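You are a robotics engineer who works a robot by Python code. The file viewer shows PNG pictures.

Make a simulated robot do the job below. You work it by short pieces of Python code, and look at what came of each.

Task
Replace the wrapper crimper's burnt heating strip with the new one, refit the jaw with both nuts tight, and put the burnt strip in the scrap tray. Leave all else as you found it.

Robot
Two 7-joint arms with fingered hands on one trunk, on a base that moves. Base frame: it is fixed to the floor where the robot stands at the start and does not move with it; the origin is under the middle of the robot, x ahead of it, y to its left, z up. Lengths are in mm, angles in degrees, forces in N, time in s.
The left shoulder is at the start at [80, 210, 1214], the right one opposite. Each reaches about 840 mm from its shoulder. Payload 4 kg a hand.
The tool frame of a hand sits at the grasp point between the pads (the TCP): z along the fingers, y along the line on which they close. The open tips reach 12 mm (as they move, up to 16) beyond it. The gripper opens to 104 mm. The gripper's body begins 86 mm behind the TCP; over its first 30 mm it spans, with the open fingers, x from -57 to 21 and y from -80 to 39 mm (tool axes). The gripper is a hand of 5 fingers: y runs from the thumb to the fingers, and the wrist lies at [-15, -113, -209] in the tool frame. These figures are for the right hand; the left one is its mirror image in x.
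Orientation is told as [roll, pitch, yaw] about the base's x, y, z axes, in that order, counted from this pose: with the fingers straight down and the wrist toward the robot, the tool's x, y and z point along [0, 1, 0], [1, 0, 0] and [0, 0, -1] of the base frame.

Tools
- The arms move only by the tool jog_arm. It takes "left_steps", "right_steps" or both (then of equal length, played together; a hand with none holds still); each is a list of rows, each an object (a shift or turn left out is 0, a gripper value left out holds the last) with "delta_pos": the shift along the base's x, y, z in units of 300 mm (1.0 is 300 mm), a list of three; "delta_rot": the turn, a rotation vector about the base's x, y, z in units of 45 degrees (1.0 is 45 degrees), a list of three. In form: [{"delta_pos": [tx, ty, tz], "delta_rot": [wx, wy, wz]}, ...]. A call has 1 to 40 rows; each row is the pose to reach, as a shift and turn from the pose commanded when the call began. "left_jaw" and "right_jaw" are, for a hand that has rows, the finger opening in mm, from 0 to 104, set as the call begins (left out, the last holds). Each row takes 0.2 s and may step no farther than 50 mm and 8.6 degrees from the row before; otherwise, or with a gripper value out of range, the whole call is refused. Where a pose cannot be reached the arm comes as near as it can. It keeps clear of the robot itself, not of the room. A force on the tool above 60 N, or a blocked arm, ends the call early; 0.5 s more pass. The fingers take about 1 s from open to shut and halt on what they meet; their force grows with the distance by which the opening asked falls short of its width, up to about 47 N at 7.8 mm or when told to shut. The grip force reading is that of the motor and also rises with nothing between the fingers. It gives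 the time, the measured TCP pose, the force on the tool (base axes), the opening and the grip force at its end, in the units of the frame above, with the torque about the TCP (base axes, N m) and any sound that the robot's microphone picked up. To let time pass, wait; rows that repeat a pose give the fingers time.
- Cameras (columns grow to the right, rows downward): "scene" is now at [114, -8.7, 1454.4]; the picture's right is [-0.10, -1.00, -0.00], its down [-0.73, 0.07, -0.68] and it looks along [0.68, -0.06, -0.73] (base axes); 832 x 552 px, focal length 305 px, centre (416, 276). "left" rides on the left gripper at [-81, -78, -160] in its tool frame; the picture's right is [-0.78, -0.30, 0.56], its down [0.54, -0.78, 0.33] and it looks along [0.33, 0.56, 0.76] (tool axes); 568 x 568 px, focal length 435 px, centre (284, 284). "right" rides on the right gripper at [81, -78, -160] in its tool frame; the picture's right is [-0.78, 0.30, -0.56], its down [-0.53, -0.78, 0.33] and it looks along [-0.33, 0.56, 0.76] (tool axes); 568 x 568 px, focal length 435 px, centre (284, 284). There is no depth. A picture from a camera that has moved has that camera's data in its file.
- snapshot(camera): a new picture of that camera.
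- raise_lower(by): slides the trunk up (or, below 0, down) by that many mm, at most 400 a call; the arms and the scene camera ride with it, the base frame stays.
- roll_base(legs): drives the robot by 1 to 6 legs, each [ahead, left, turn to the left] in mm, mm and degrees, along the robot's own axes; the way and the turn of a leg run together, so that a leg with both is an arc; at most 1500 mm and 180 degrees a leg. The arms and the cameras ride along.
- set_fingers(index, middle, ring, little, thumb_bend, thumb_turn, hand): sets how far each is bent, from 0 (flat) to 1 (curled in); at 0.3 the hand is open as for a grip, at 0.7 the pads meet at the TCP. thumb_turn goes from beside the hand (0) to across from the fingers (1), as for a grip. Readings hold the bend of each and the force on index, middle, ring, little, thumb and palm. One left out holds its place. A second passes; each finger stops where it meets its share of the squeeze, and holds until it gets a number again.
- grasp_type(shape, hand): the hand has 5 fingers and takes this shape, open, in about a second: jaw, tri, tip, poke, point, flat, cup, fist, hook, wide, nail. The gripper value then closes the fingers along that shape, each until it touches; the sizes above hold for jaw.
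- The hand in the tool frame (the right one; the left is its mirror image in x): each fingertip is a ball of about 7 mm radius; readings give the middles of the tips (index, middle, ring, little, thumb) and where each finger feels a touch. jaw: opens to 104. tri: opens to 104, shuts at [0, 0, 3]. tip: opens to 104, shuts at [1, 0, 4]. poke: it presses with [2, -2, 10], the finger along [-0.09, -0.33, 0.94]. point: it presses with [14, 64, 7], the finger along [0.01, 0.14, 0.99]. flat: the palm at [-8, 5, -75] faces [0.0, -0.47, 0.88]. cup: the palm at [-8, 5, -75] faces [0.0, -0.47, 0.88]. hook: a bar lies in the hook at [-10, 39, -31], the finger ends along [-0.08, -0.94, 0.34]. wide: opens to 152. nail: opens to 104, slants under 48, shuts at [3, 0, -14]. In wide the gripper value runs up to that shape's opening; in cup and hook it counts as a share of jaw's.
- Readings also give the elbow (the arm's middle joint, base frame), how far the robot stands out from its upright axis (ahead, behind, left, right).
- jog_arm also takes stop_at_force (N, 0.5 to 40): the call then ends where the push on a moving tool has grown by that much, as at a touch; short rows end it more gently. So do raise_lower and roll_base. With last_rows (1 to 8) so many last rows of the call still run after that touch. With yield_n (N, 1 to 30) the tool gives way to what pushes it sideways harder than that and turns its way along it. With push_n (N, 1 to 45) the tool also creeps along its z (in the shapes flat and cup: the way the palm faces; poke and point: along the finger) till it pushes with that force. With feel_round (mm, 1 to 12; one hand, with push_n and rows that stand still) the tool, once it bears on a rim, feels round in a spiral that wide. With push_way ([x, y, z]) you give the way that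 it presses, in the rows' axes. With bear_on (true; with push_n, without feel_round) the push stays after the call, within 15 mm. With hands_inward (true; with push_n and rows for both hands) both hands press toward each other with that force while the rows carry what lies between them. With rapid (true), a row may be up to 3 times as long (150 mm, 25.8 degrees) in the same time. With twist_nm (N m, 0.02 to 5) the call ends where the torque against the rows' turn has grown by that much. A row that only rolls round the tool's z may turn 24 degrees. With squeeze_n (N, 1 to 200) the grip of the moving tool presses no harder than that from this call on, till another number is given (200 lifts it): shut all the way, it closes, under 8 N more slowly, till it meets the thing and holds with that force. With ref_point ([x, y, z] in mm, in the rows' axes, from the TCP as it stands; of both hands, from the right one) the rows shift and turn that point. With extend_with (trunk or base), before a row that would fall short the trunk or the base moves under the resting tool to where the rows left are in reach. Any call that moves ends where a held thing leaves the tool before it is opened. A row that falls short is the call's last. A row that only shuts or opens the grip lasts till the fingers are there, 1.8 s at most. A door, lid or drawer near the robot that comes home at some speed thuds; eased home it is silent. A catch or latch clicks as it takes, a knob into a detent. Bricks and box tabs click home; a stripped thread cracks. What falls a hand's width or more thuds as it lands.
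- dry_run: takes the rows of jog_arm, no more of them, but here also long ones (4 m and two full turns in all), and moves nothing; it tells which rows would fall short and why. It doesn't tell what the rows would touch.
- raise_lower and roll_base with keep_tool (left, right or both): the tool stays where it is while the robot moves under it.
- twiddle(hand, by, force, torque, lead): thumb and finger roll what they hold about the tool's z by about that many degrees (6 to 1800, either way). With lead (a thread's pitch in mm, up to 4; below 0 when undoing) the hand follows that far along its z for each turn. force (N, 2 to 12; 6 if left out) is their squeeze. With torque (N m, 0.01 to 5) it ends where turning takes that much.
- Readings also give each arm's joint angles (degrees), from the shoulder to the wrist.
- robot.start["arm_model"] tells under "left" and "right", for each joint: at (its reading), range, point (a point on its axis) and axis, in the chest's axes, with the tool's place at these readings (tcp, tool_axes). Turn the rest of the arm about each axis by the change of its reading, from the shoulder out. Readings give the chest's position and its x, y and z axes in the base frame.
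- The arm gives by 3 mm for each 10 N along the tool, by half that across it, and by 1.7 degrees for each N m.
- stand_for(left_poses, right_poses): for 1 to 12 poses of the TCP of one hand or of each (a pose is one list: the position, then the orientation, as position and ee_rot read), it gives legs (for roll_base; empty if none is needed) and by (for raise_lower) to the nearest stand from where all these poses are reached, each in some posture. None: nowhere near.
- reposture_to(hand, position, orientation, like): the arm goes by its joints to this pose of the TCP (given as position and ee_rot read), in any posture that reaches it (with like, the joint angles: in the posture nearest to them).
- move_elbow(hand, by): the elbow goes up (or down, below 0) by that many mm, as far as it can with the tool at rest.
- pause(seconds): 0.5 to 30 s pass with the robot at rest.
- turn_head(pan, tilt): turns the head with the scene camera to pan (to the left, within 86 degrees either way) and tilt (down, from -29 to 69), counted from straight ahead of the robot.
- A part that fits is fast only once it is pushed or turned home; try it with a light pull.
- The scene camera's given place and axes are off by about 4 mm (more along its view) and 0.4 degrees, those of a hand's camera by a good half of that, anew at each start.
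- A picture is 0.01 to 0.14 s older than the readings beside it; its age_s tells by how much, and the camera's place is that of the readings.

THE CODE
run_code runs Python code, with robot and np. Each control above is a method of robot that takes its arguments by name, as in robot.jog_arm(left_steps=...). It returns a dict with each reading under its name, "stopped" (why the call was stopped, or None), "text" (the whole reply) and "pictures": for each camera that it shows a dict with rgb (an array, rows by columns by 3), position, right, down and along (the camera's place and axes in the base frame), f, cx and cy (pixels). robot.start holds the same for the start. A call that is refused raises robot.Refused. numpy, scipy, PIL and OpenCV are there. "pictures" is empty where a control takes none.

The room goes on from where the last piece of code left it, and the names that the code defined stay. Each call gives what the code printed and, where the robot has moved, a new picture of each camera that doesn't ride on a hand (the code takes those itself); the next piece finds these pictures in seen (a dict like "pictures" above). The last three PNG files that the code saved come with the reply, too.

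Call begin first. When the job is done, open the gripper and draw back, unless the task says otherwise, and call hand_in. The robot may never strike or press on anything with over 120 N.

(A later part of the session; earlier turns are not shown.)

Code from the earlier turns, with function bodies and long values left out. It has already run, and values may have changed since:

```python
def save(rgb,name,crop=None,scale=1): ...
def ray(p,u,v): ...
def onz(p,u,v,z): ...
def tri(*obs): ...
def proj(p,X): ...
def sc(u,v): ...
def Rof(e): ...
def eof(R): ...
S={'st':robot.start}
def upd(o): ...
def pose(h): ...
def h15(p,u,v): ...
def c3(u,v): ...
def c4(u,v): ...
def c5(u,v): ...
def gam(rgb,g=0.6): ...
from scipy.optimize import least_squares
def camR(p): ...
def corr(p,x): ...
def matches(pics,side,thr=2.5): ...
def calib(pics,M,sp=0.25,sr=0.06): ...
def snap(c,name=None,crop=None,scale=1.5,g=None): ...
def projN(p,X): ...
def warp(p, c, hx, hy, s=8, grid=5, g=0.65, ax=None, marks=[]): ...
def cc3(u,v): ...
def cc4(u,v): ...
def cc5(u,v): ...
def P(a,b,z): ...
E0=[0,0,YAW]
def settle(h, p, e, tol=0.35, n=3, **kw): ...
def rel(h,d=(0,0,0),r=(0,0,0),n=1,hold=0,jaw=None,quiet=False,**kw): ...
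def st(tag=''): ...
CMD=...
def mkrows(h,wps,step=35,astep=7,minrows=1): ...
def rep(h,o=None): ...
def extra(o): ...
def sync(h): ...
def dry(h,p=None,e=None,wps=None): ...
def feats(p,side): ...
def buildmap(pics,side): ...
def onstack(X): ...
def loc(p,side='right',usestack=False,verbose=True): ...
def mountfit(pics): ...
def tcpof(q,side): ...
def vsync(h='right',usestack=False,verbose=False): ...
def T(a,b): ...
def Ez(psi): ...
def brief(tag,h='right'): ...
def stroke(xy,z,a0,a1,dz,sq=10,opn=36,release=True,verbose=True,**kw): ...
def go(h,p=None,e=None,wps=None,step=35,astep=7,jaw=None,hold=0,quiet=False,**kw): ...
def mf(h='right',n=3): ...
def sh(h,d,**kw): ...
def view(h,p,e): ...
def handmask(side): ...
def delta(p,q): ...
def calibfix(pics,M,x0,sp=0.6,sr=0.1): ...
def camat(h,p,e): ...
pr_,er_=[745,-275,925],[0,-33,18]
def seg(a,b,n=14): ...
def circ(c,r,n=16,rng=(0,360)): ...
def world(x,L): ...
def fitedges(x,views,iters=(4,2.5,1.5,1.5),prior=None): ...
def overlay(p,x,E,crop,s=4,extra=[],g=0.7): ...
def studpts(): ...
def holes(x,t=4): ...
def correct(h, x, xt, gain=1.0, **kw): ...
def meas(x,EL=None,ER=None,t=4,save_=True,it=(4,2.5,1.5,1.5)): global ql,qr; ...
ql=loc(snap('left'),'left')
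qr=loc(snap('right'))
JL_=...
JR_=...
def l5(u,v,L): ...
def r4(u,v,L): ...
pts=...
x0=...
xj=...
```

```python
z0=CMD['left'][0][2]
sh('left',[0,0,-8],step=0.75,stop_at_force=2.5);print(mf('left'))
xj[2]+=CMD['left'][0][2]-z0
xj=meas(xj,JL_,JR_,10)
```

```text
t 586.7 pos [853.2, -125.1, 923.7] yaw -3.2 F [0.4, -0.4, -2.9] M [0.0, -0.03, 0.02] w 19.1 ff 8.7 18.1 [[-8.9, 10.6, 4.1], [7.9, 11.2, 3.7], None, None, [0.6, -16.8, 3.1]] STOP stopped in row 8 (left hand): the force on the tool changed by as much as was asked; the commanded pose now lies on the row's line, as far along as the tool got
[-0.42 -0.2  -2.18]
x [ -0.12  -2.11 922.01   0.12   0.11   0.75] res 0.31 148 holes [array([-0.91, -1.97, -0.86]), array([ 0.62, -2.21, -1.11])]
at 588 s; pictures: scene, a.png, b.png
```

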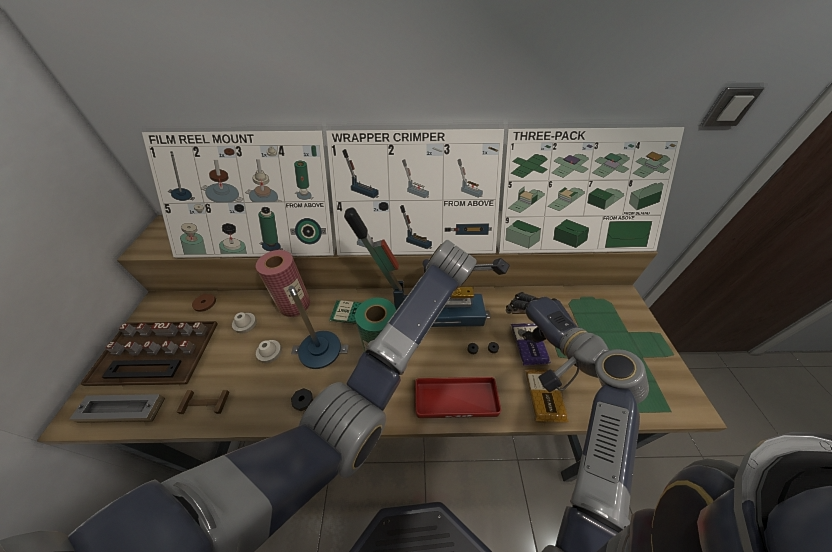

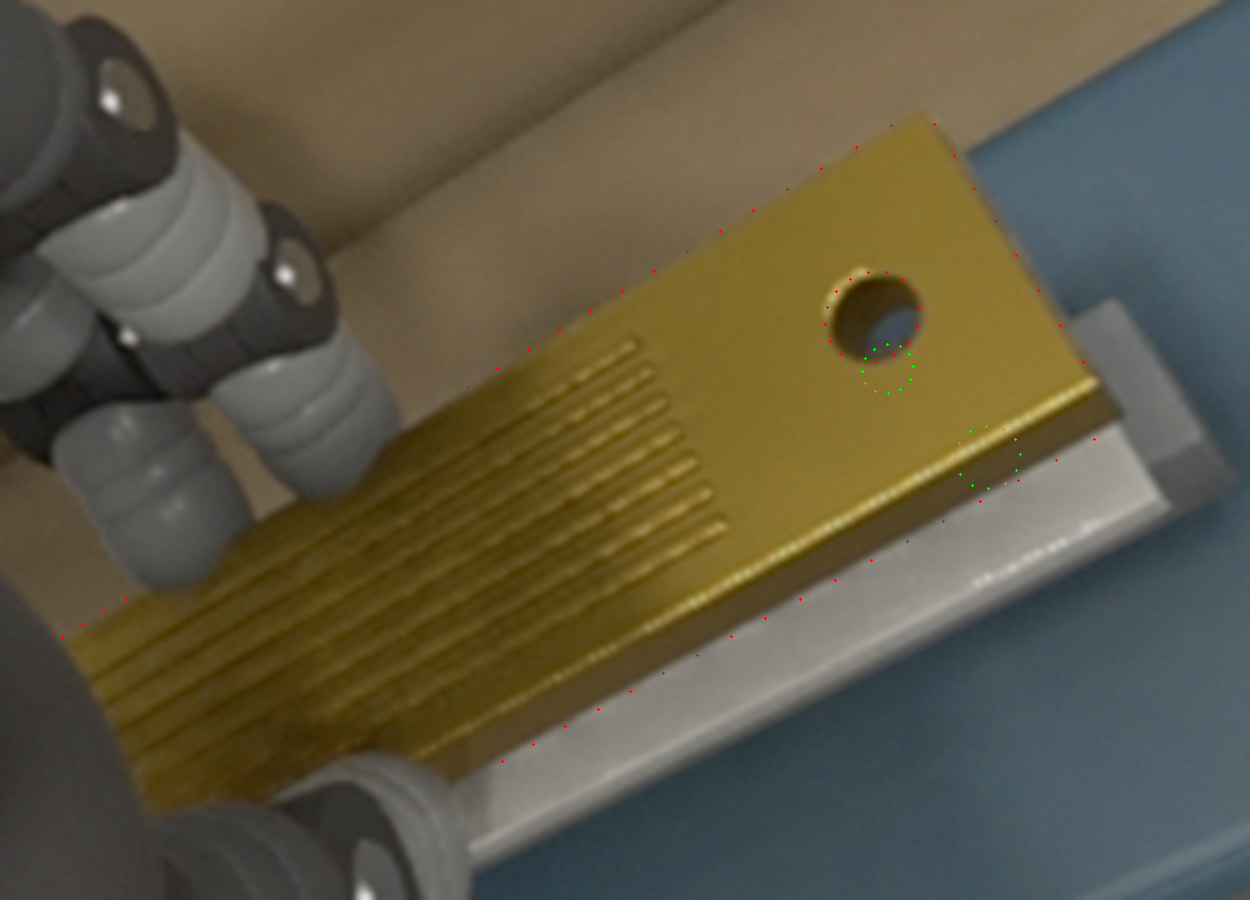

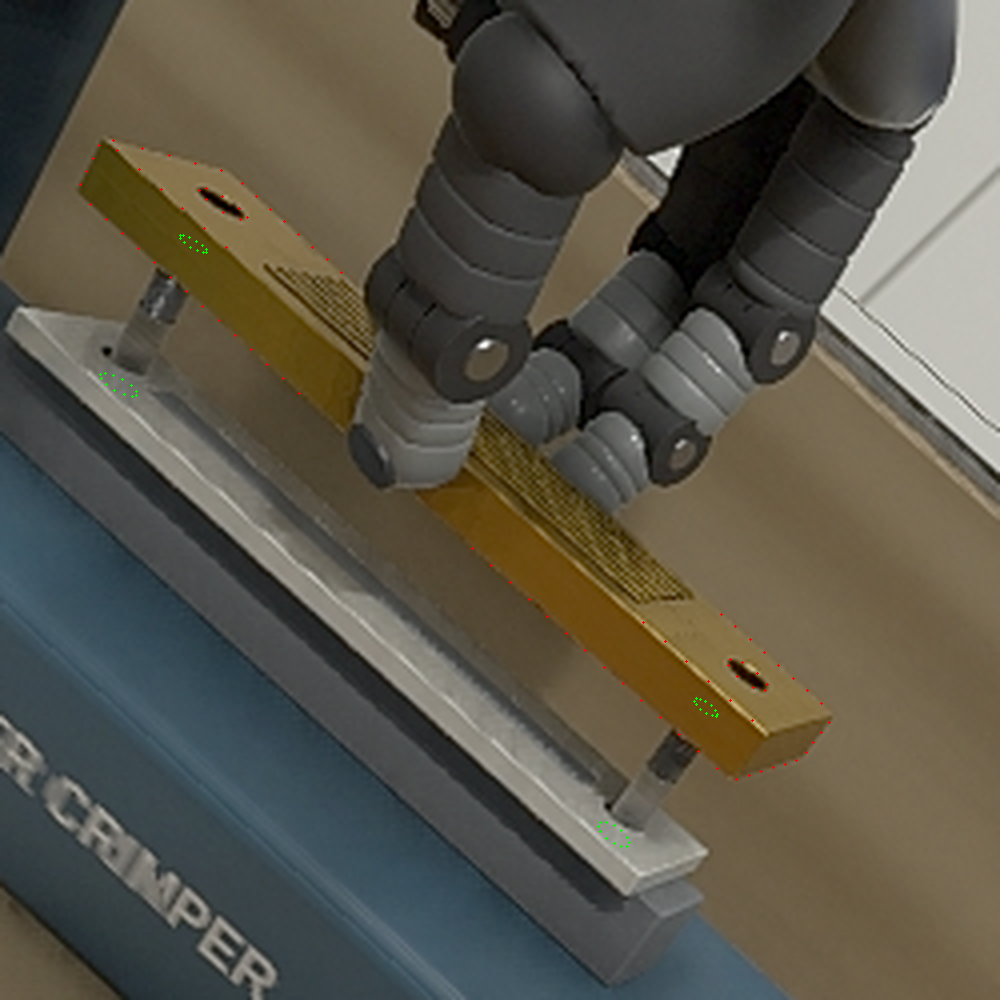

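```python
for k in range(4):
    H=holes(xj,10);e=max(np.hypot(*h_[:2]) for h_ in H)
    if e<0.8: break
    xj=correct('left',xj,[0,0,xj[2],xj[3],xj[4],0],gain=0.5,step=0.5,hold=3,quiet=True)
    print(S['st']['left_mean force'])
    xj=meas(xj,JL_,JR_,10)
```

```text
[-0.18, 0.15, -3.29]
x [ -0.57  -1.51 922.     0.1    0.13   0.25] res 0.39 147 holes [array([-0.85, -1.37, -0.9 ]), array([-0.33, -1.61, -1.1 ])]
[-0.12, 0.15, -3.4]
x [ -0.1   -1.32 921.89  -0.     0.14   0.19] res 0.39 146 holes [array([-0.32, -1.2 , -1.12]), array([ 0.07, -1.44, -1.11])]
[-0.13, -0.2, -3.34]
x [  0.28  -0.35 920.79  -0.16   0.23   0.33] res 0.31 147 holes [array([-0.1 , -0.25, -2.38]), array([ 0.58, -0.5 , -2.05])]
at 591 s; pictures: scene, a.png, b.png
```

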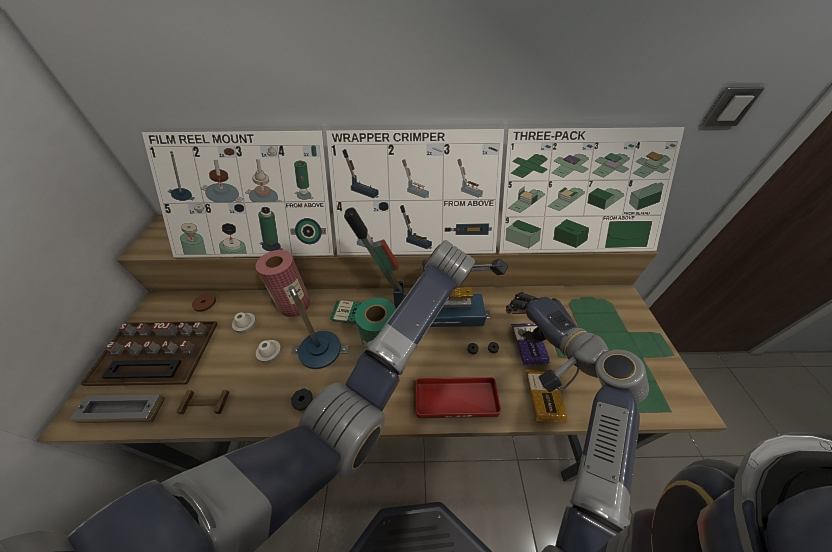

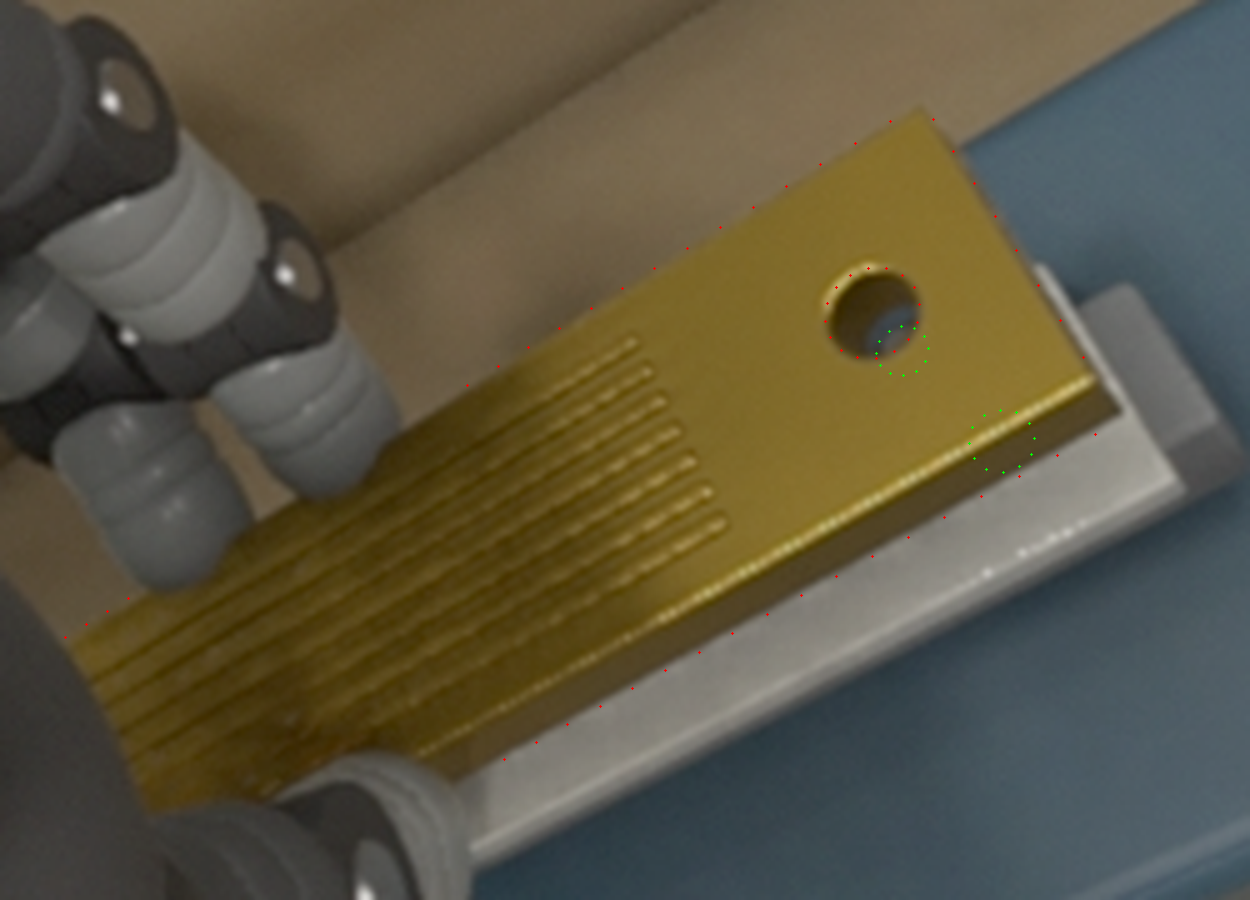

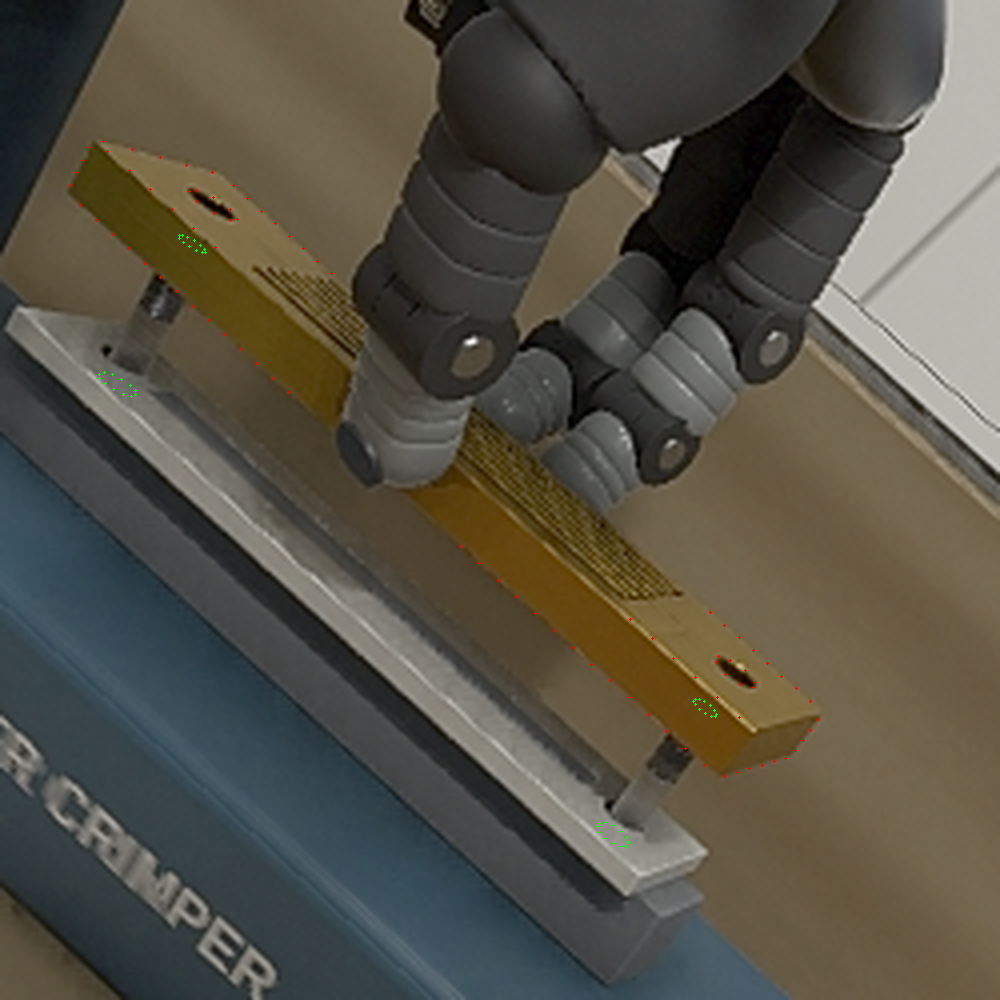

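```python
z0=CMD['left'][0][2]
sh('left',[0,0.6,-26],step=1.0,stop_at_force=5);print(mf('left'))
xj[2]+=CMD['left'][0][2]-z0
xj=meas(xj,JL_,JR_,10)
```

```text
t 595.2 pos [852.0, -123.8, 909.7] yaw -3.7 F [1.1, -0.2, -1.2] M [-0.01, -0.01, 0.01] w 19.2 ff 8.4 18.0 [[-9.8, 10.8, 4.3], [8.4, 11.9, 4.2], None, None, [0.4, -16.4, 3.5]] STOP stopped in row 18 (left hand): the force on the tool changed by as much as was asked; the commanded pose now lies on the row's line, as far along as the tool got
[-0.15 -0.16 -1.66]
x [ -0.02   0.6  909.05   0.14  -0.14   0.17] res 0.3 146 holes [array([ -0.18,   0.74, -13.81]), array([  0.18,   0.5 , -14.09])]
at 596 s; pictures: scene, a.png, b.png
```

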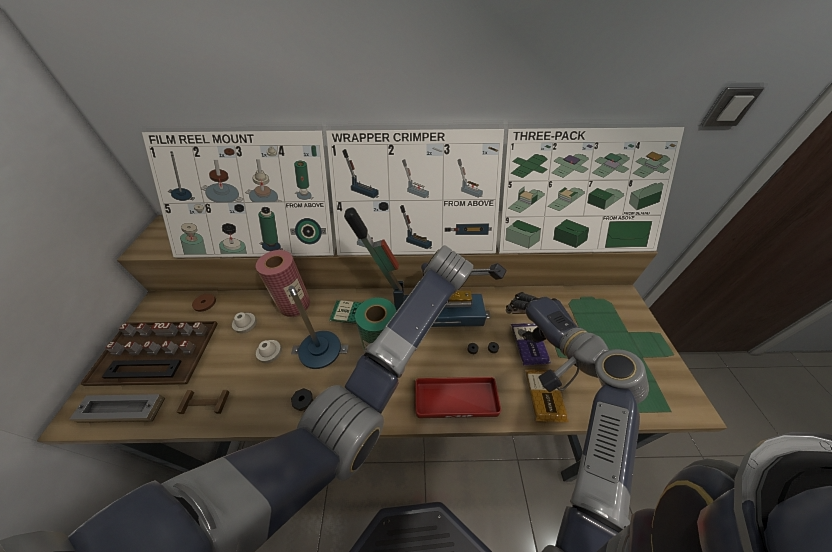

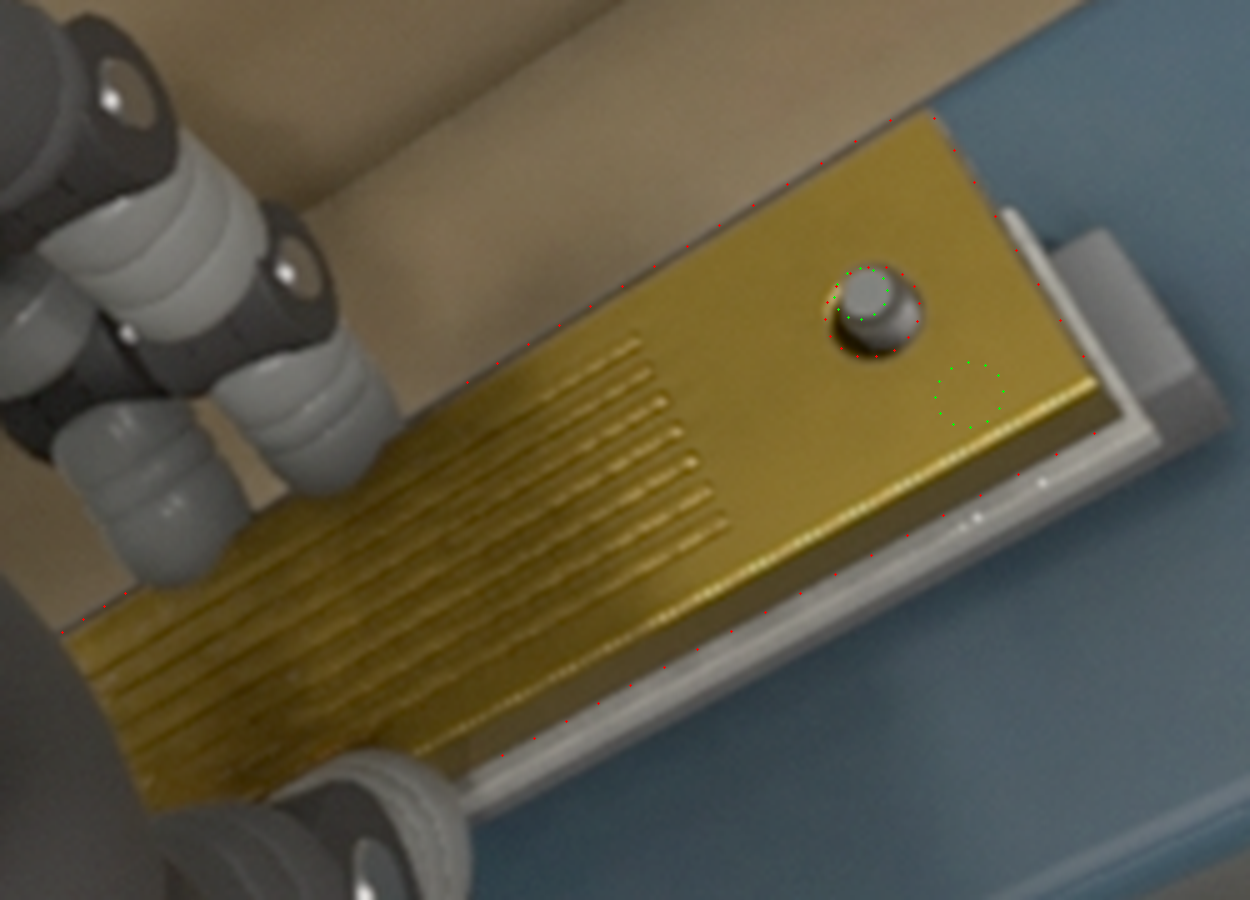

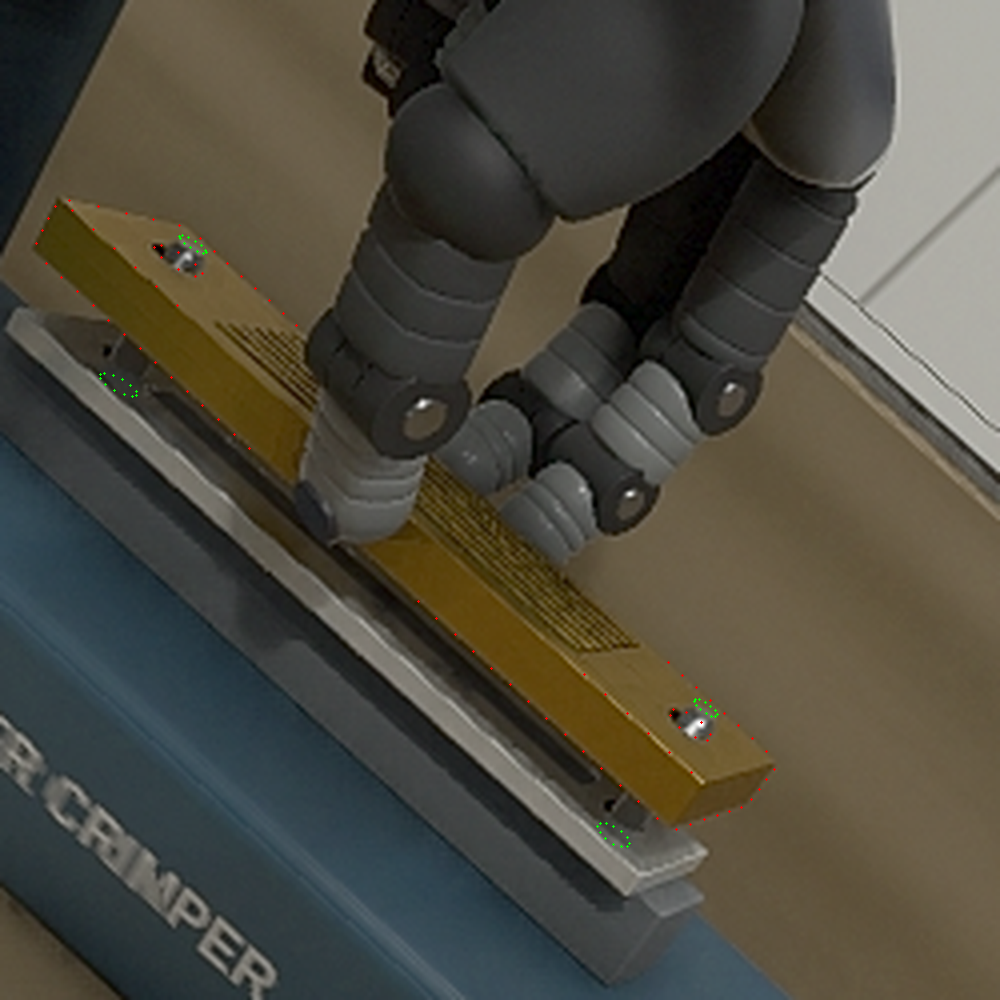

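```python
sh('left',[0,-1.0,0],step=0.4,hold=3);print(S['st']['left_mean force'])
xj=meas(xj,JL_,JR_,10)
z0=CMD['left'][0][2]
sh('left',[0,0,-14],step=0.8,stop_at_force=4.5);print(mf('left'))
xj[2]+=CMD['left'][0][2]-z0
xj=meas(xj,JL_,JR_,10)
```

```text
t 597.3 pos [852.3, -123.8, 909.7] yaw -3.7 F [-0.6, -0.2, -1.3] M [0.01, 0.03, -0.02] w 19.5 ff 8.5 18.3 [[-9.5, 11.1, 3.7], [8.0, 12.3, 4.1], None, None, [0.0, -15.9, 2.2]] 
[-0.28, -0.12, -0.67]
x [  0.03   0.65 909.1    0.08   0.14   0.18] res 0.18 144 holes [array([ -0.18,   0.78, -13.82]), array([  0.2 ,   0.54, -13.99])]
 t 600.0 pos [852.7, -124.0, 906.4] yaw -3.8 F [0.3, 0.1, -2.3] M [0.04, 0.0, -0.05] w 19.5 ff 8.2 17.4 [[-9.3, 12.3, 4.6], [9.1, 12.2, 3.7], None, None, [0.0, -15.9, 2.6]] STOP stopped in row 11 (left hand): the force on the tool changed by as much as was asked; the commanded pose now lies on the row's line, as far along as the tool got
[ 1.55 -1.62 -2.32]
x [ -0.45  -0.6  908.32   0.55  -0.82   0.35] res 0.43 79 holes [array([ -0.67,  -0.38, -14.12]), array([  0.06,  -0.62, -15.23])]
at 601 s; pictures: scene, a.png, b.png
```

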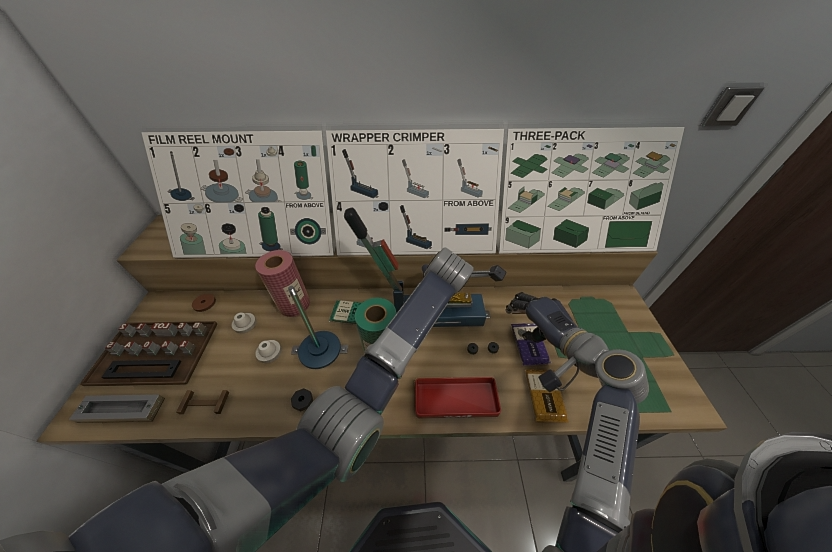

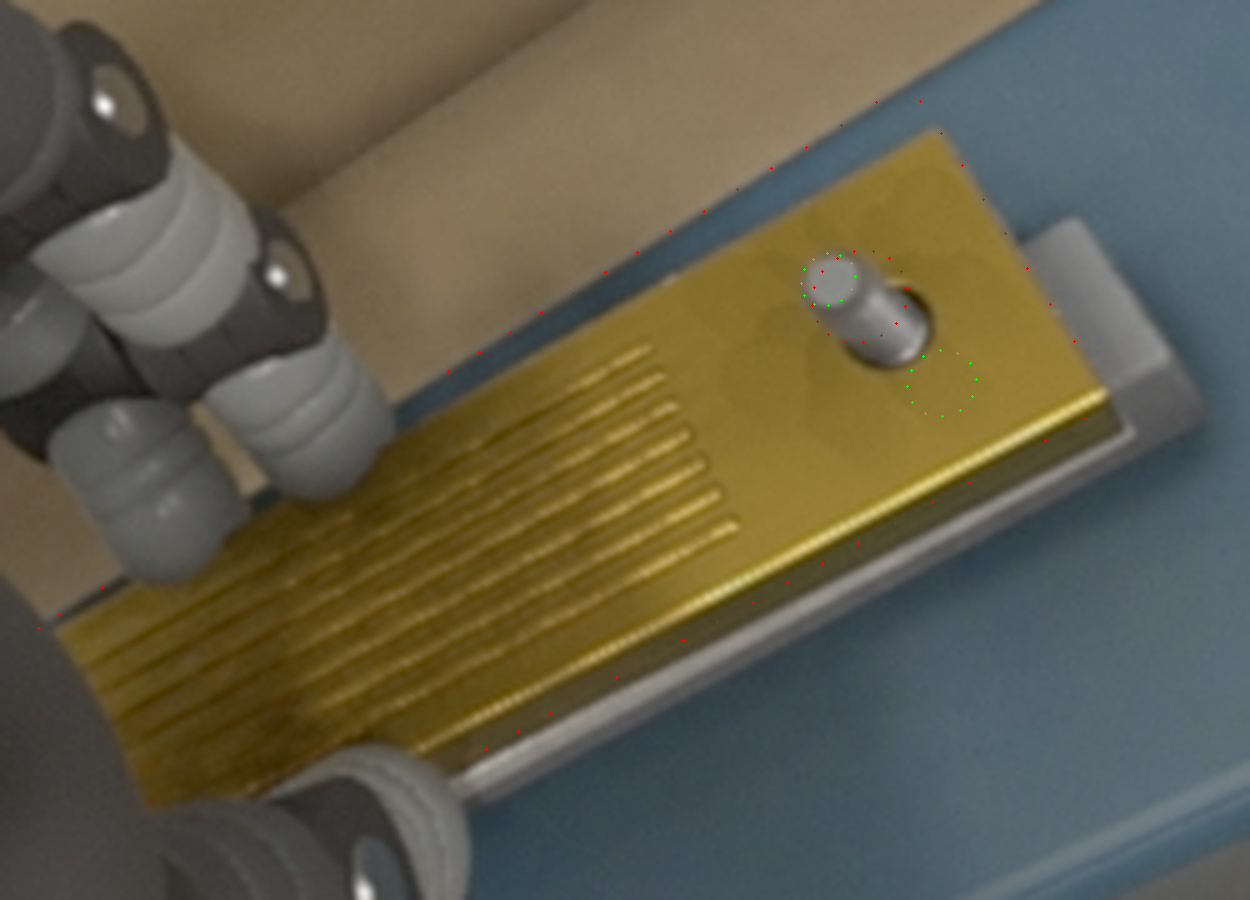

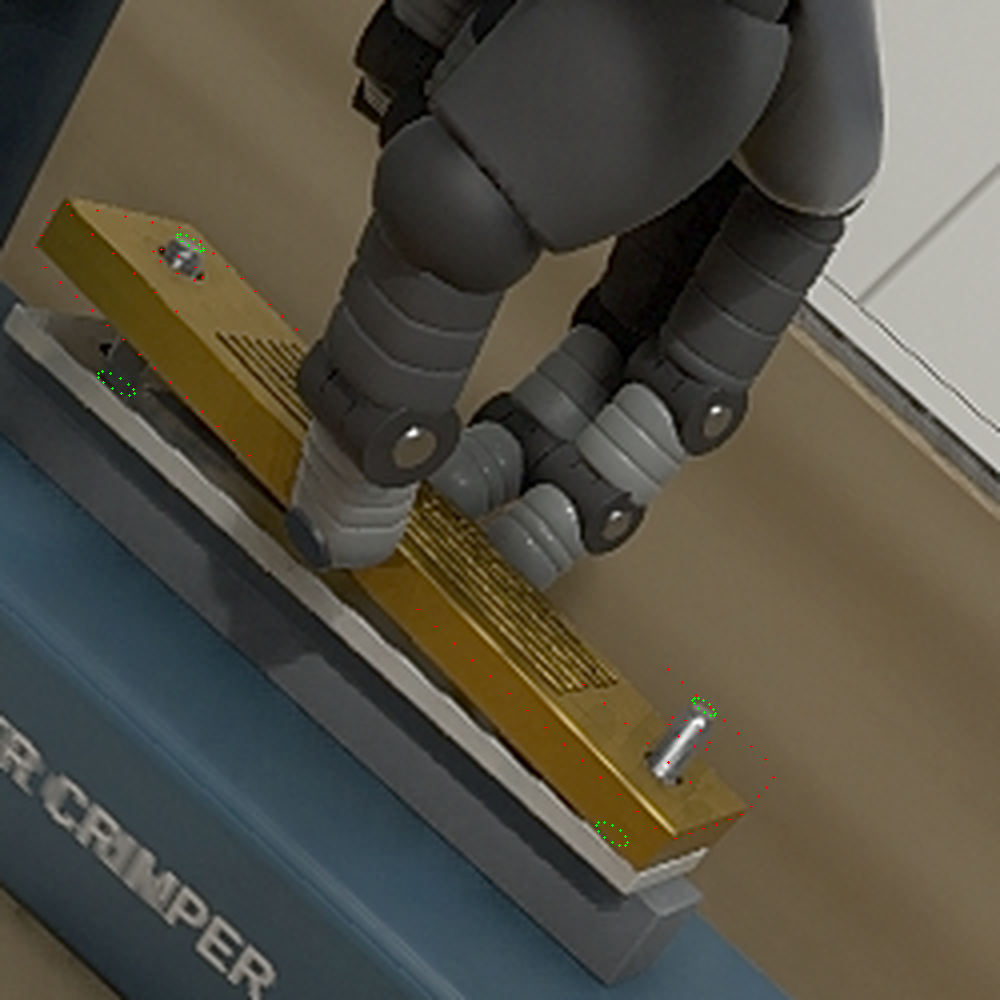

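```python
JL2=seg((14,-67,0),(14,-24,0))+seg((-12,-70,0),(12,-70,0),8)+seg((-14,-67,-10),(-14,-10,-10),18)+circ((0,-58,0),3.85,8,(90,270))
JR2=seg((-14,-67,-10),(-14,-15,-10))+seg((-14,22,-10),(-14,67,-10))+seg((14,-52,0),(14,-44,0),4)+seg((14,44,0),(14,58,0),5)+seg((-12,70,0),(12,70,0),5)+seg((-12,-70,-10),(12,-70,-10),6)+seg((-14,70,-1.5),(-14,70,-8.5),4)+seg((14,-70,-1.5),(14,-70,-8.5),4)+seg((-14,-67,0),(-14,-44,0),6)+seg((-14,44,0),(-14,67,0),6)
pts=[l5(888,323,(0,-58,0)),l5(936,127,(14,-70,0)),l5(1125,426,(-14,-70,-10)),r4(67,198,(-14,70,0)),r4(37,242,(-14,70,-10)),r4(650,877,(-14,-70,-10)),r4(752,812,(14,-70,0))]
x0=least_squares(lambda x:np.concatenate([proj(p,world(x,np.array(L)))-[u,v] for p,u,v,L in pts]),np.array([0,0,905.,4,0,0])).x;print(x0)
xj=meas(x0,JL2,JR2,10,it=(2,1.5,1.5));print(holes(xj,0))
save(gam(qr['rgb'],0.6),'c.png',(10,80,90,160),12)
```

```text
[  0.45  -0.62 904.29   4.48   3.26   0.63]
x [  0.54  -0.24 904.06   4.99   0.54   0.47] res 0.27 113 holes [array([ -0.01,   0.53, -13.86]), array([  0.89,   0.73, -23.95])]
[array([ 0.08, -0.34, -3.9 ]), array([  0.99,  -0.14, -13.99])]
at 601 s; pictures: a.png, b.png, c.png
```

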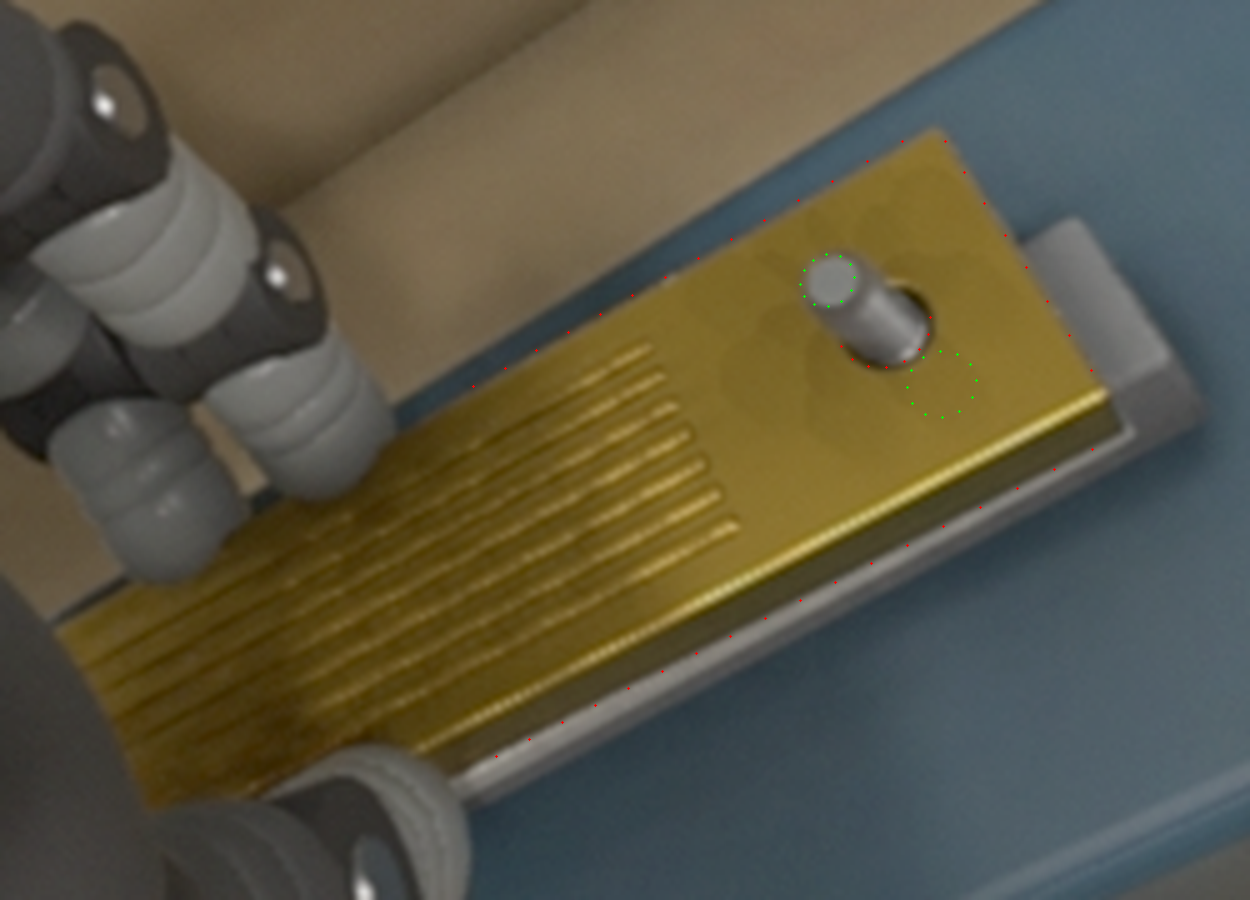

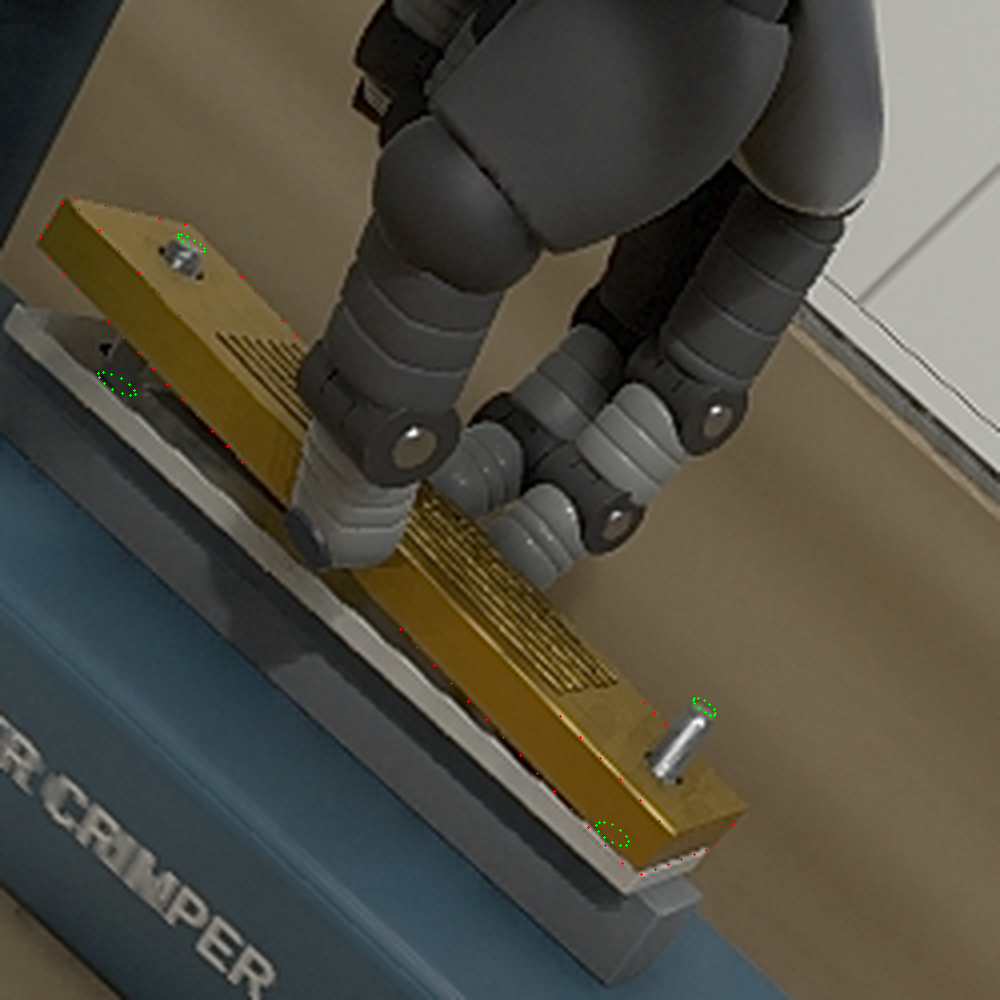

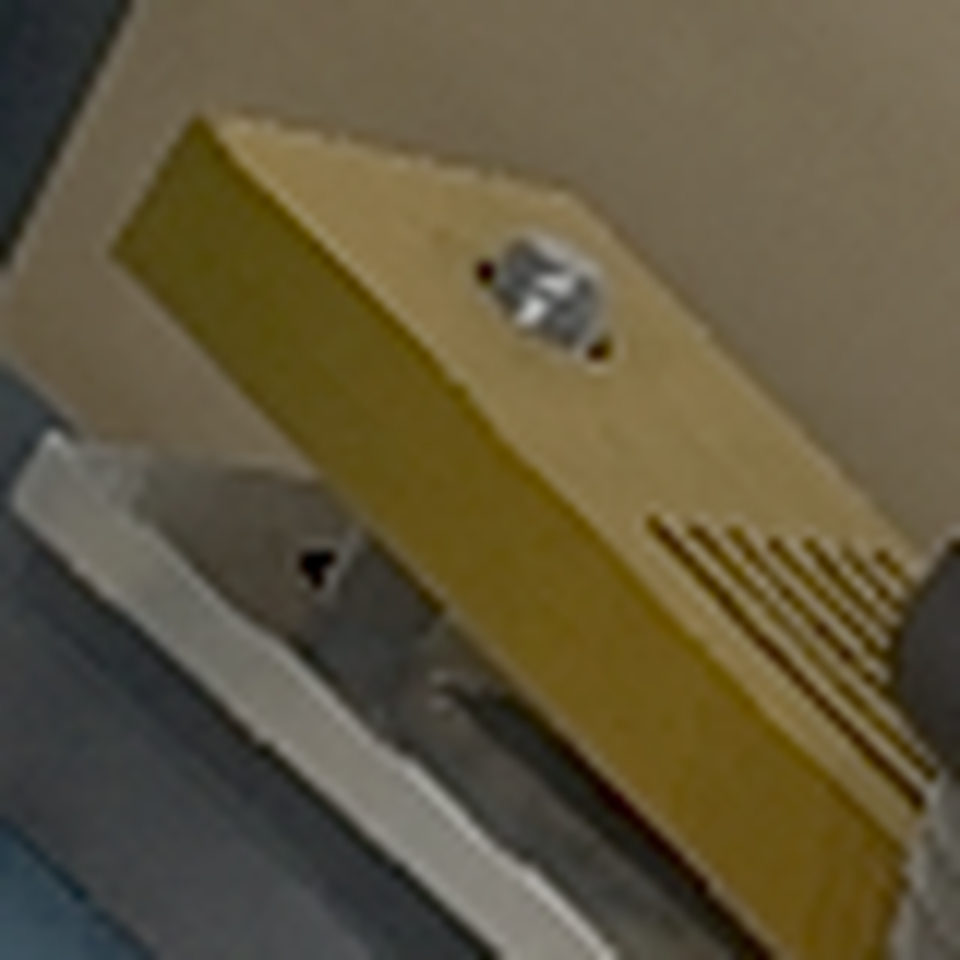

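```python
xj=correct('left',xj,[0.6,-1.0,908.3,1.5,0.3,0.3],step=0.7,astep=0.5,hold=3,stop_at_force=6);print(mf('left'))
xj=meas(xj,JL2,JR2,10,it=(5,3,1.5,1.5))
```

```text
t 603.2 pos [852.8, -123.8, 911.6] yaw -4.1 F [-0.2, 0.4, -2.7] M [-0.02, -0.02, 0.0] w 19.3 ff 8.3 17.4 [[-7.3, 11.0, 4.0], [9.1, 11.9, 4.3], None, None, [0.5, -15.9, 2.7]] 
[ 0.    0.12 -3.08]
x [  1.18   0.5  908.01  -1.41   0.65  -0.26] res 0.22 112 holes [array([  1.32,   0.35, -16.41]), array([  0.81,   0.14, -13.56])]
at 604 s; pictures: scene, a.png, b.png
```

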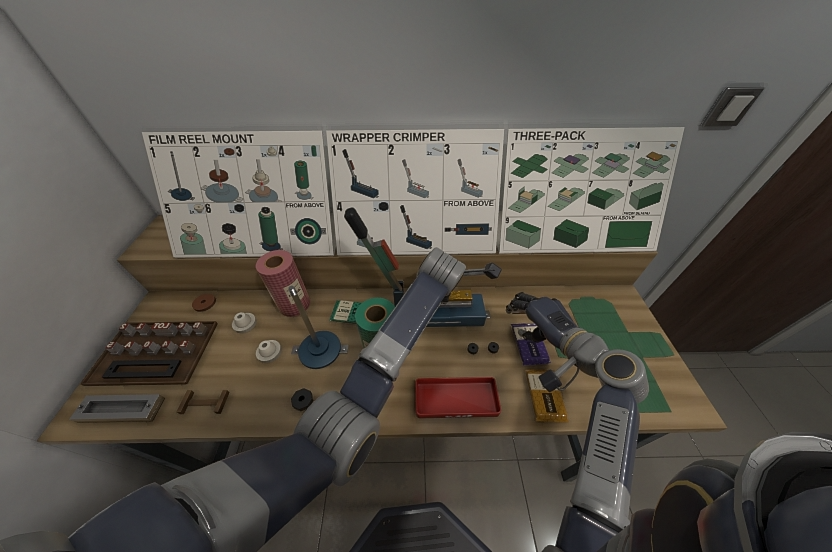

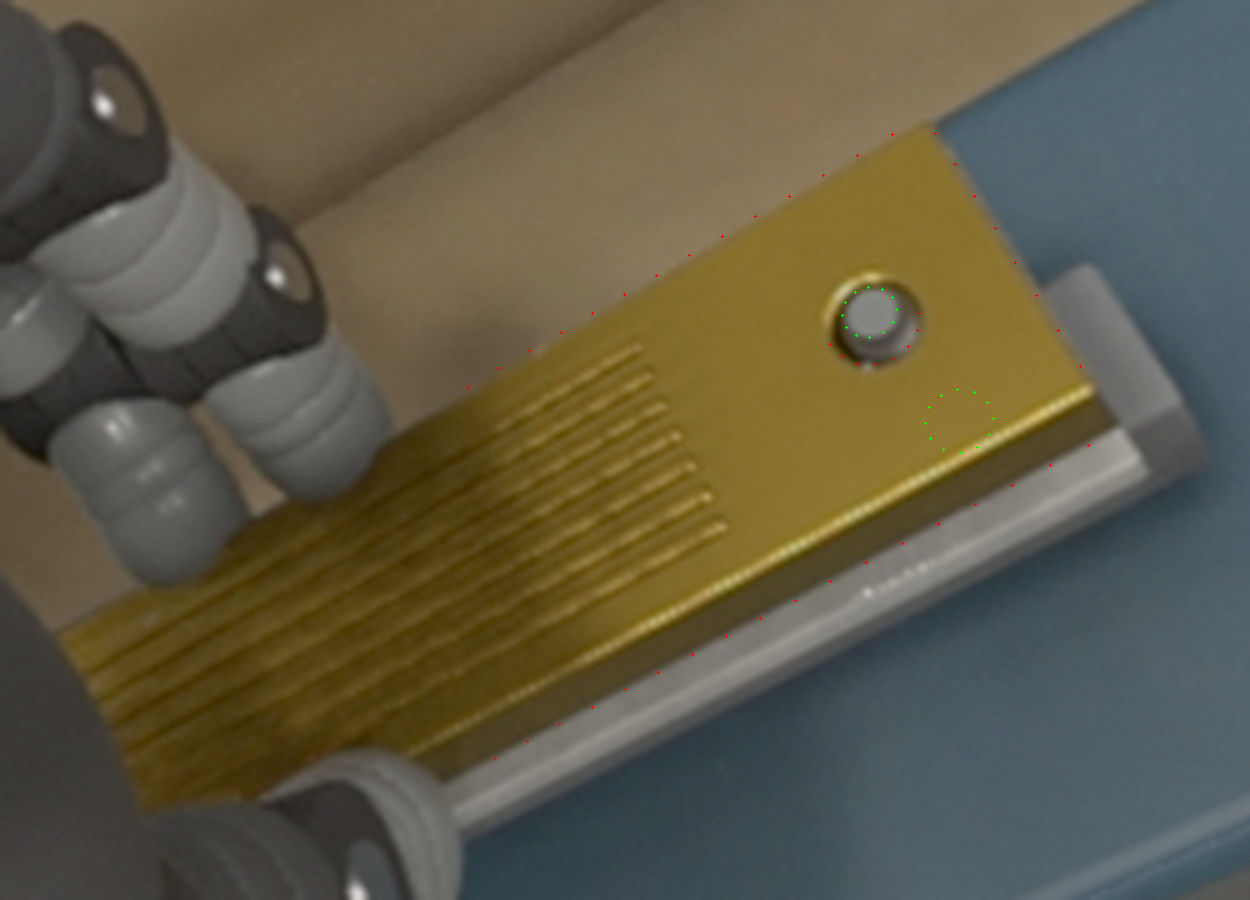

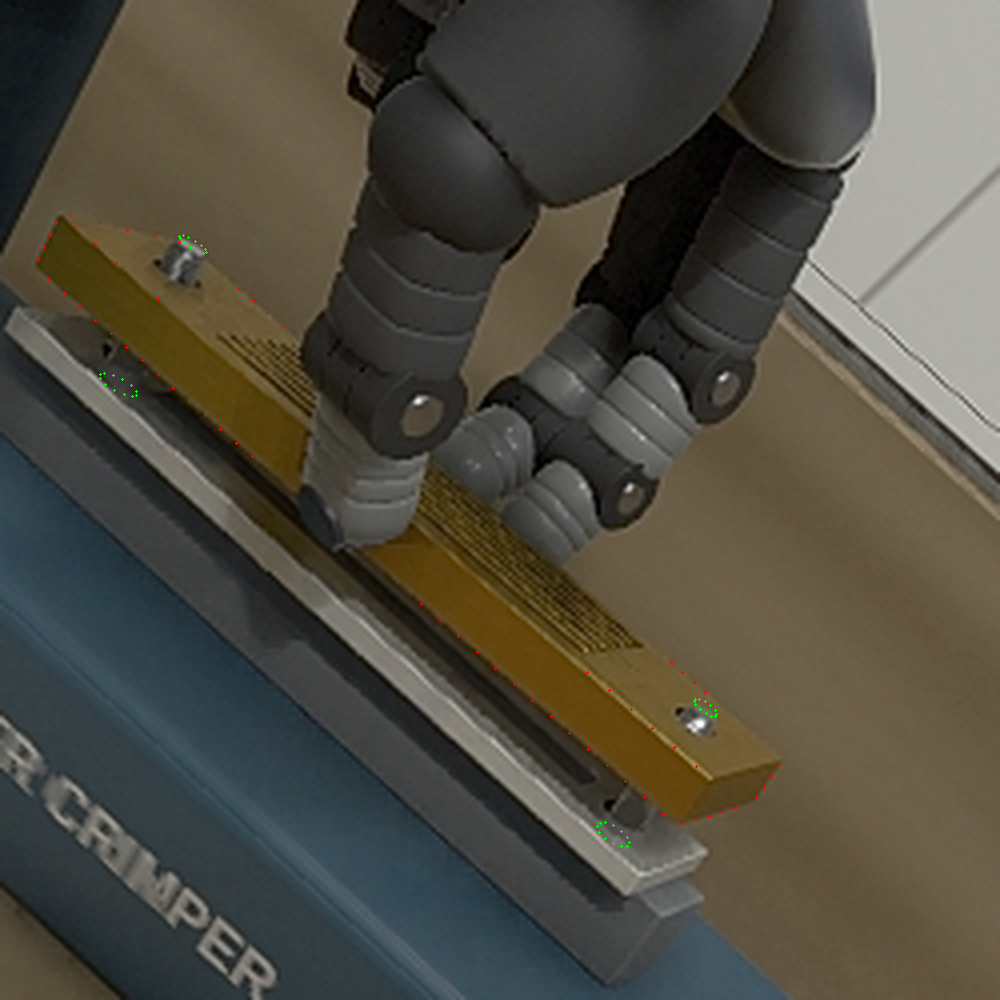

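```python
xj=correct('left',xj,[0.2,0.1,908.0,-1.2,0.3,-0.2],step=0.5,astep=0.5,hold=3);print(S['st']['left_mean force'])
xj=meas(xj,JL2,JR2,10,it=(5,3,1.5,1.5))
xj=correct('left',xj,[xj[0]*0.6,xj[1]*0.6,905.5,0,0.3,0],step=0.5,astep=0.5,hold=3,stop_at_force=3);print(mf('left'))
xj=meas(xj,JL2,JR2,10,it=(5,3,1.5,1.5))
```

```text
t 605.4 pos [850.4, -123.9, 909.0] yaw -4.0 F [1.8, -0.8, -3.6] M [0.01, -0.04, 0.04] w 19.3 ff 9.2 16.7 [[-7.3, 11.7, 4.5], [9.0, 11.7, 4.3], None, None, [1.5, -15.7, 2.8]] 
[1.47, -0.21, -2.96]
x [ -0.09  -0.26 908.07  -1.36  -0.15  -0.14] res 0.21 114 holes [array([  0.07,  -0.39, -16.3 ]), array([ -0.2 ,  -0.6 , -13.54])]
 t 607.4 pos [852.4, -123.8, 907.7] yaw -4.0 F [-0.3, -0.6, -2.1] M [-0.08, -0.02, -0.01] w 19.4 ff 8.8 17.2 [[-8.0, 12.4, 3.9], [8.3, 11.6, 4.7], None, None, [0.6, -17.0, 4.2]] 
[-0.08  0.15 -2.51]
x [  0.54   0.33 905.14  -3.59   1.05  -0.24] res 0.19 112 holes [array([  0.56,  -0.28, -21.47]), array([  0.16,  -0.3 , -14.2 ])]
at 608 s; pictures: scene, a.png, b.png
```

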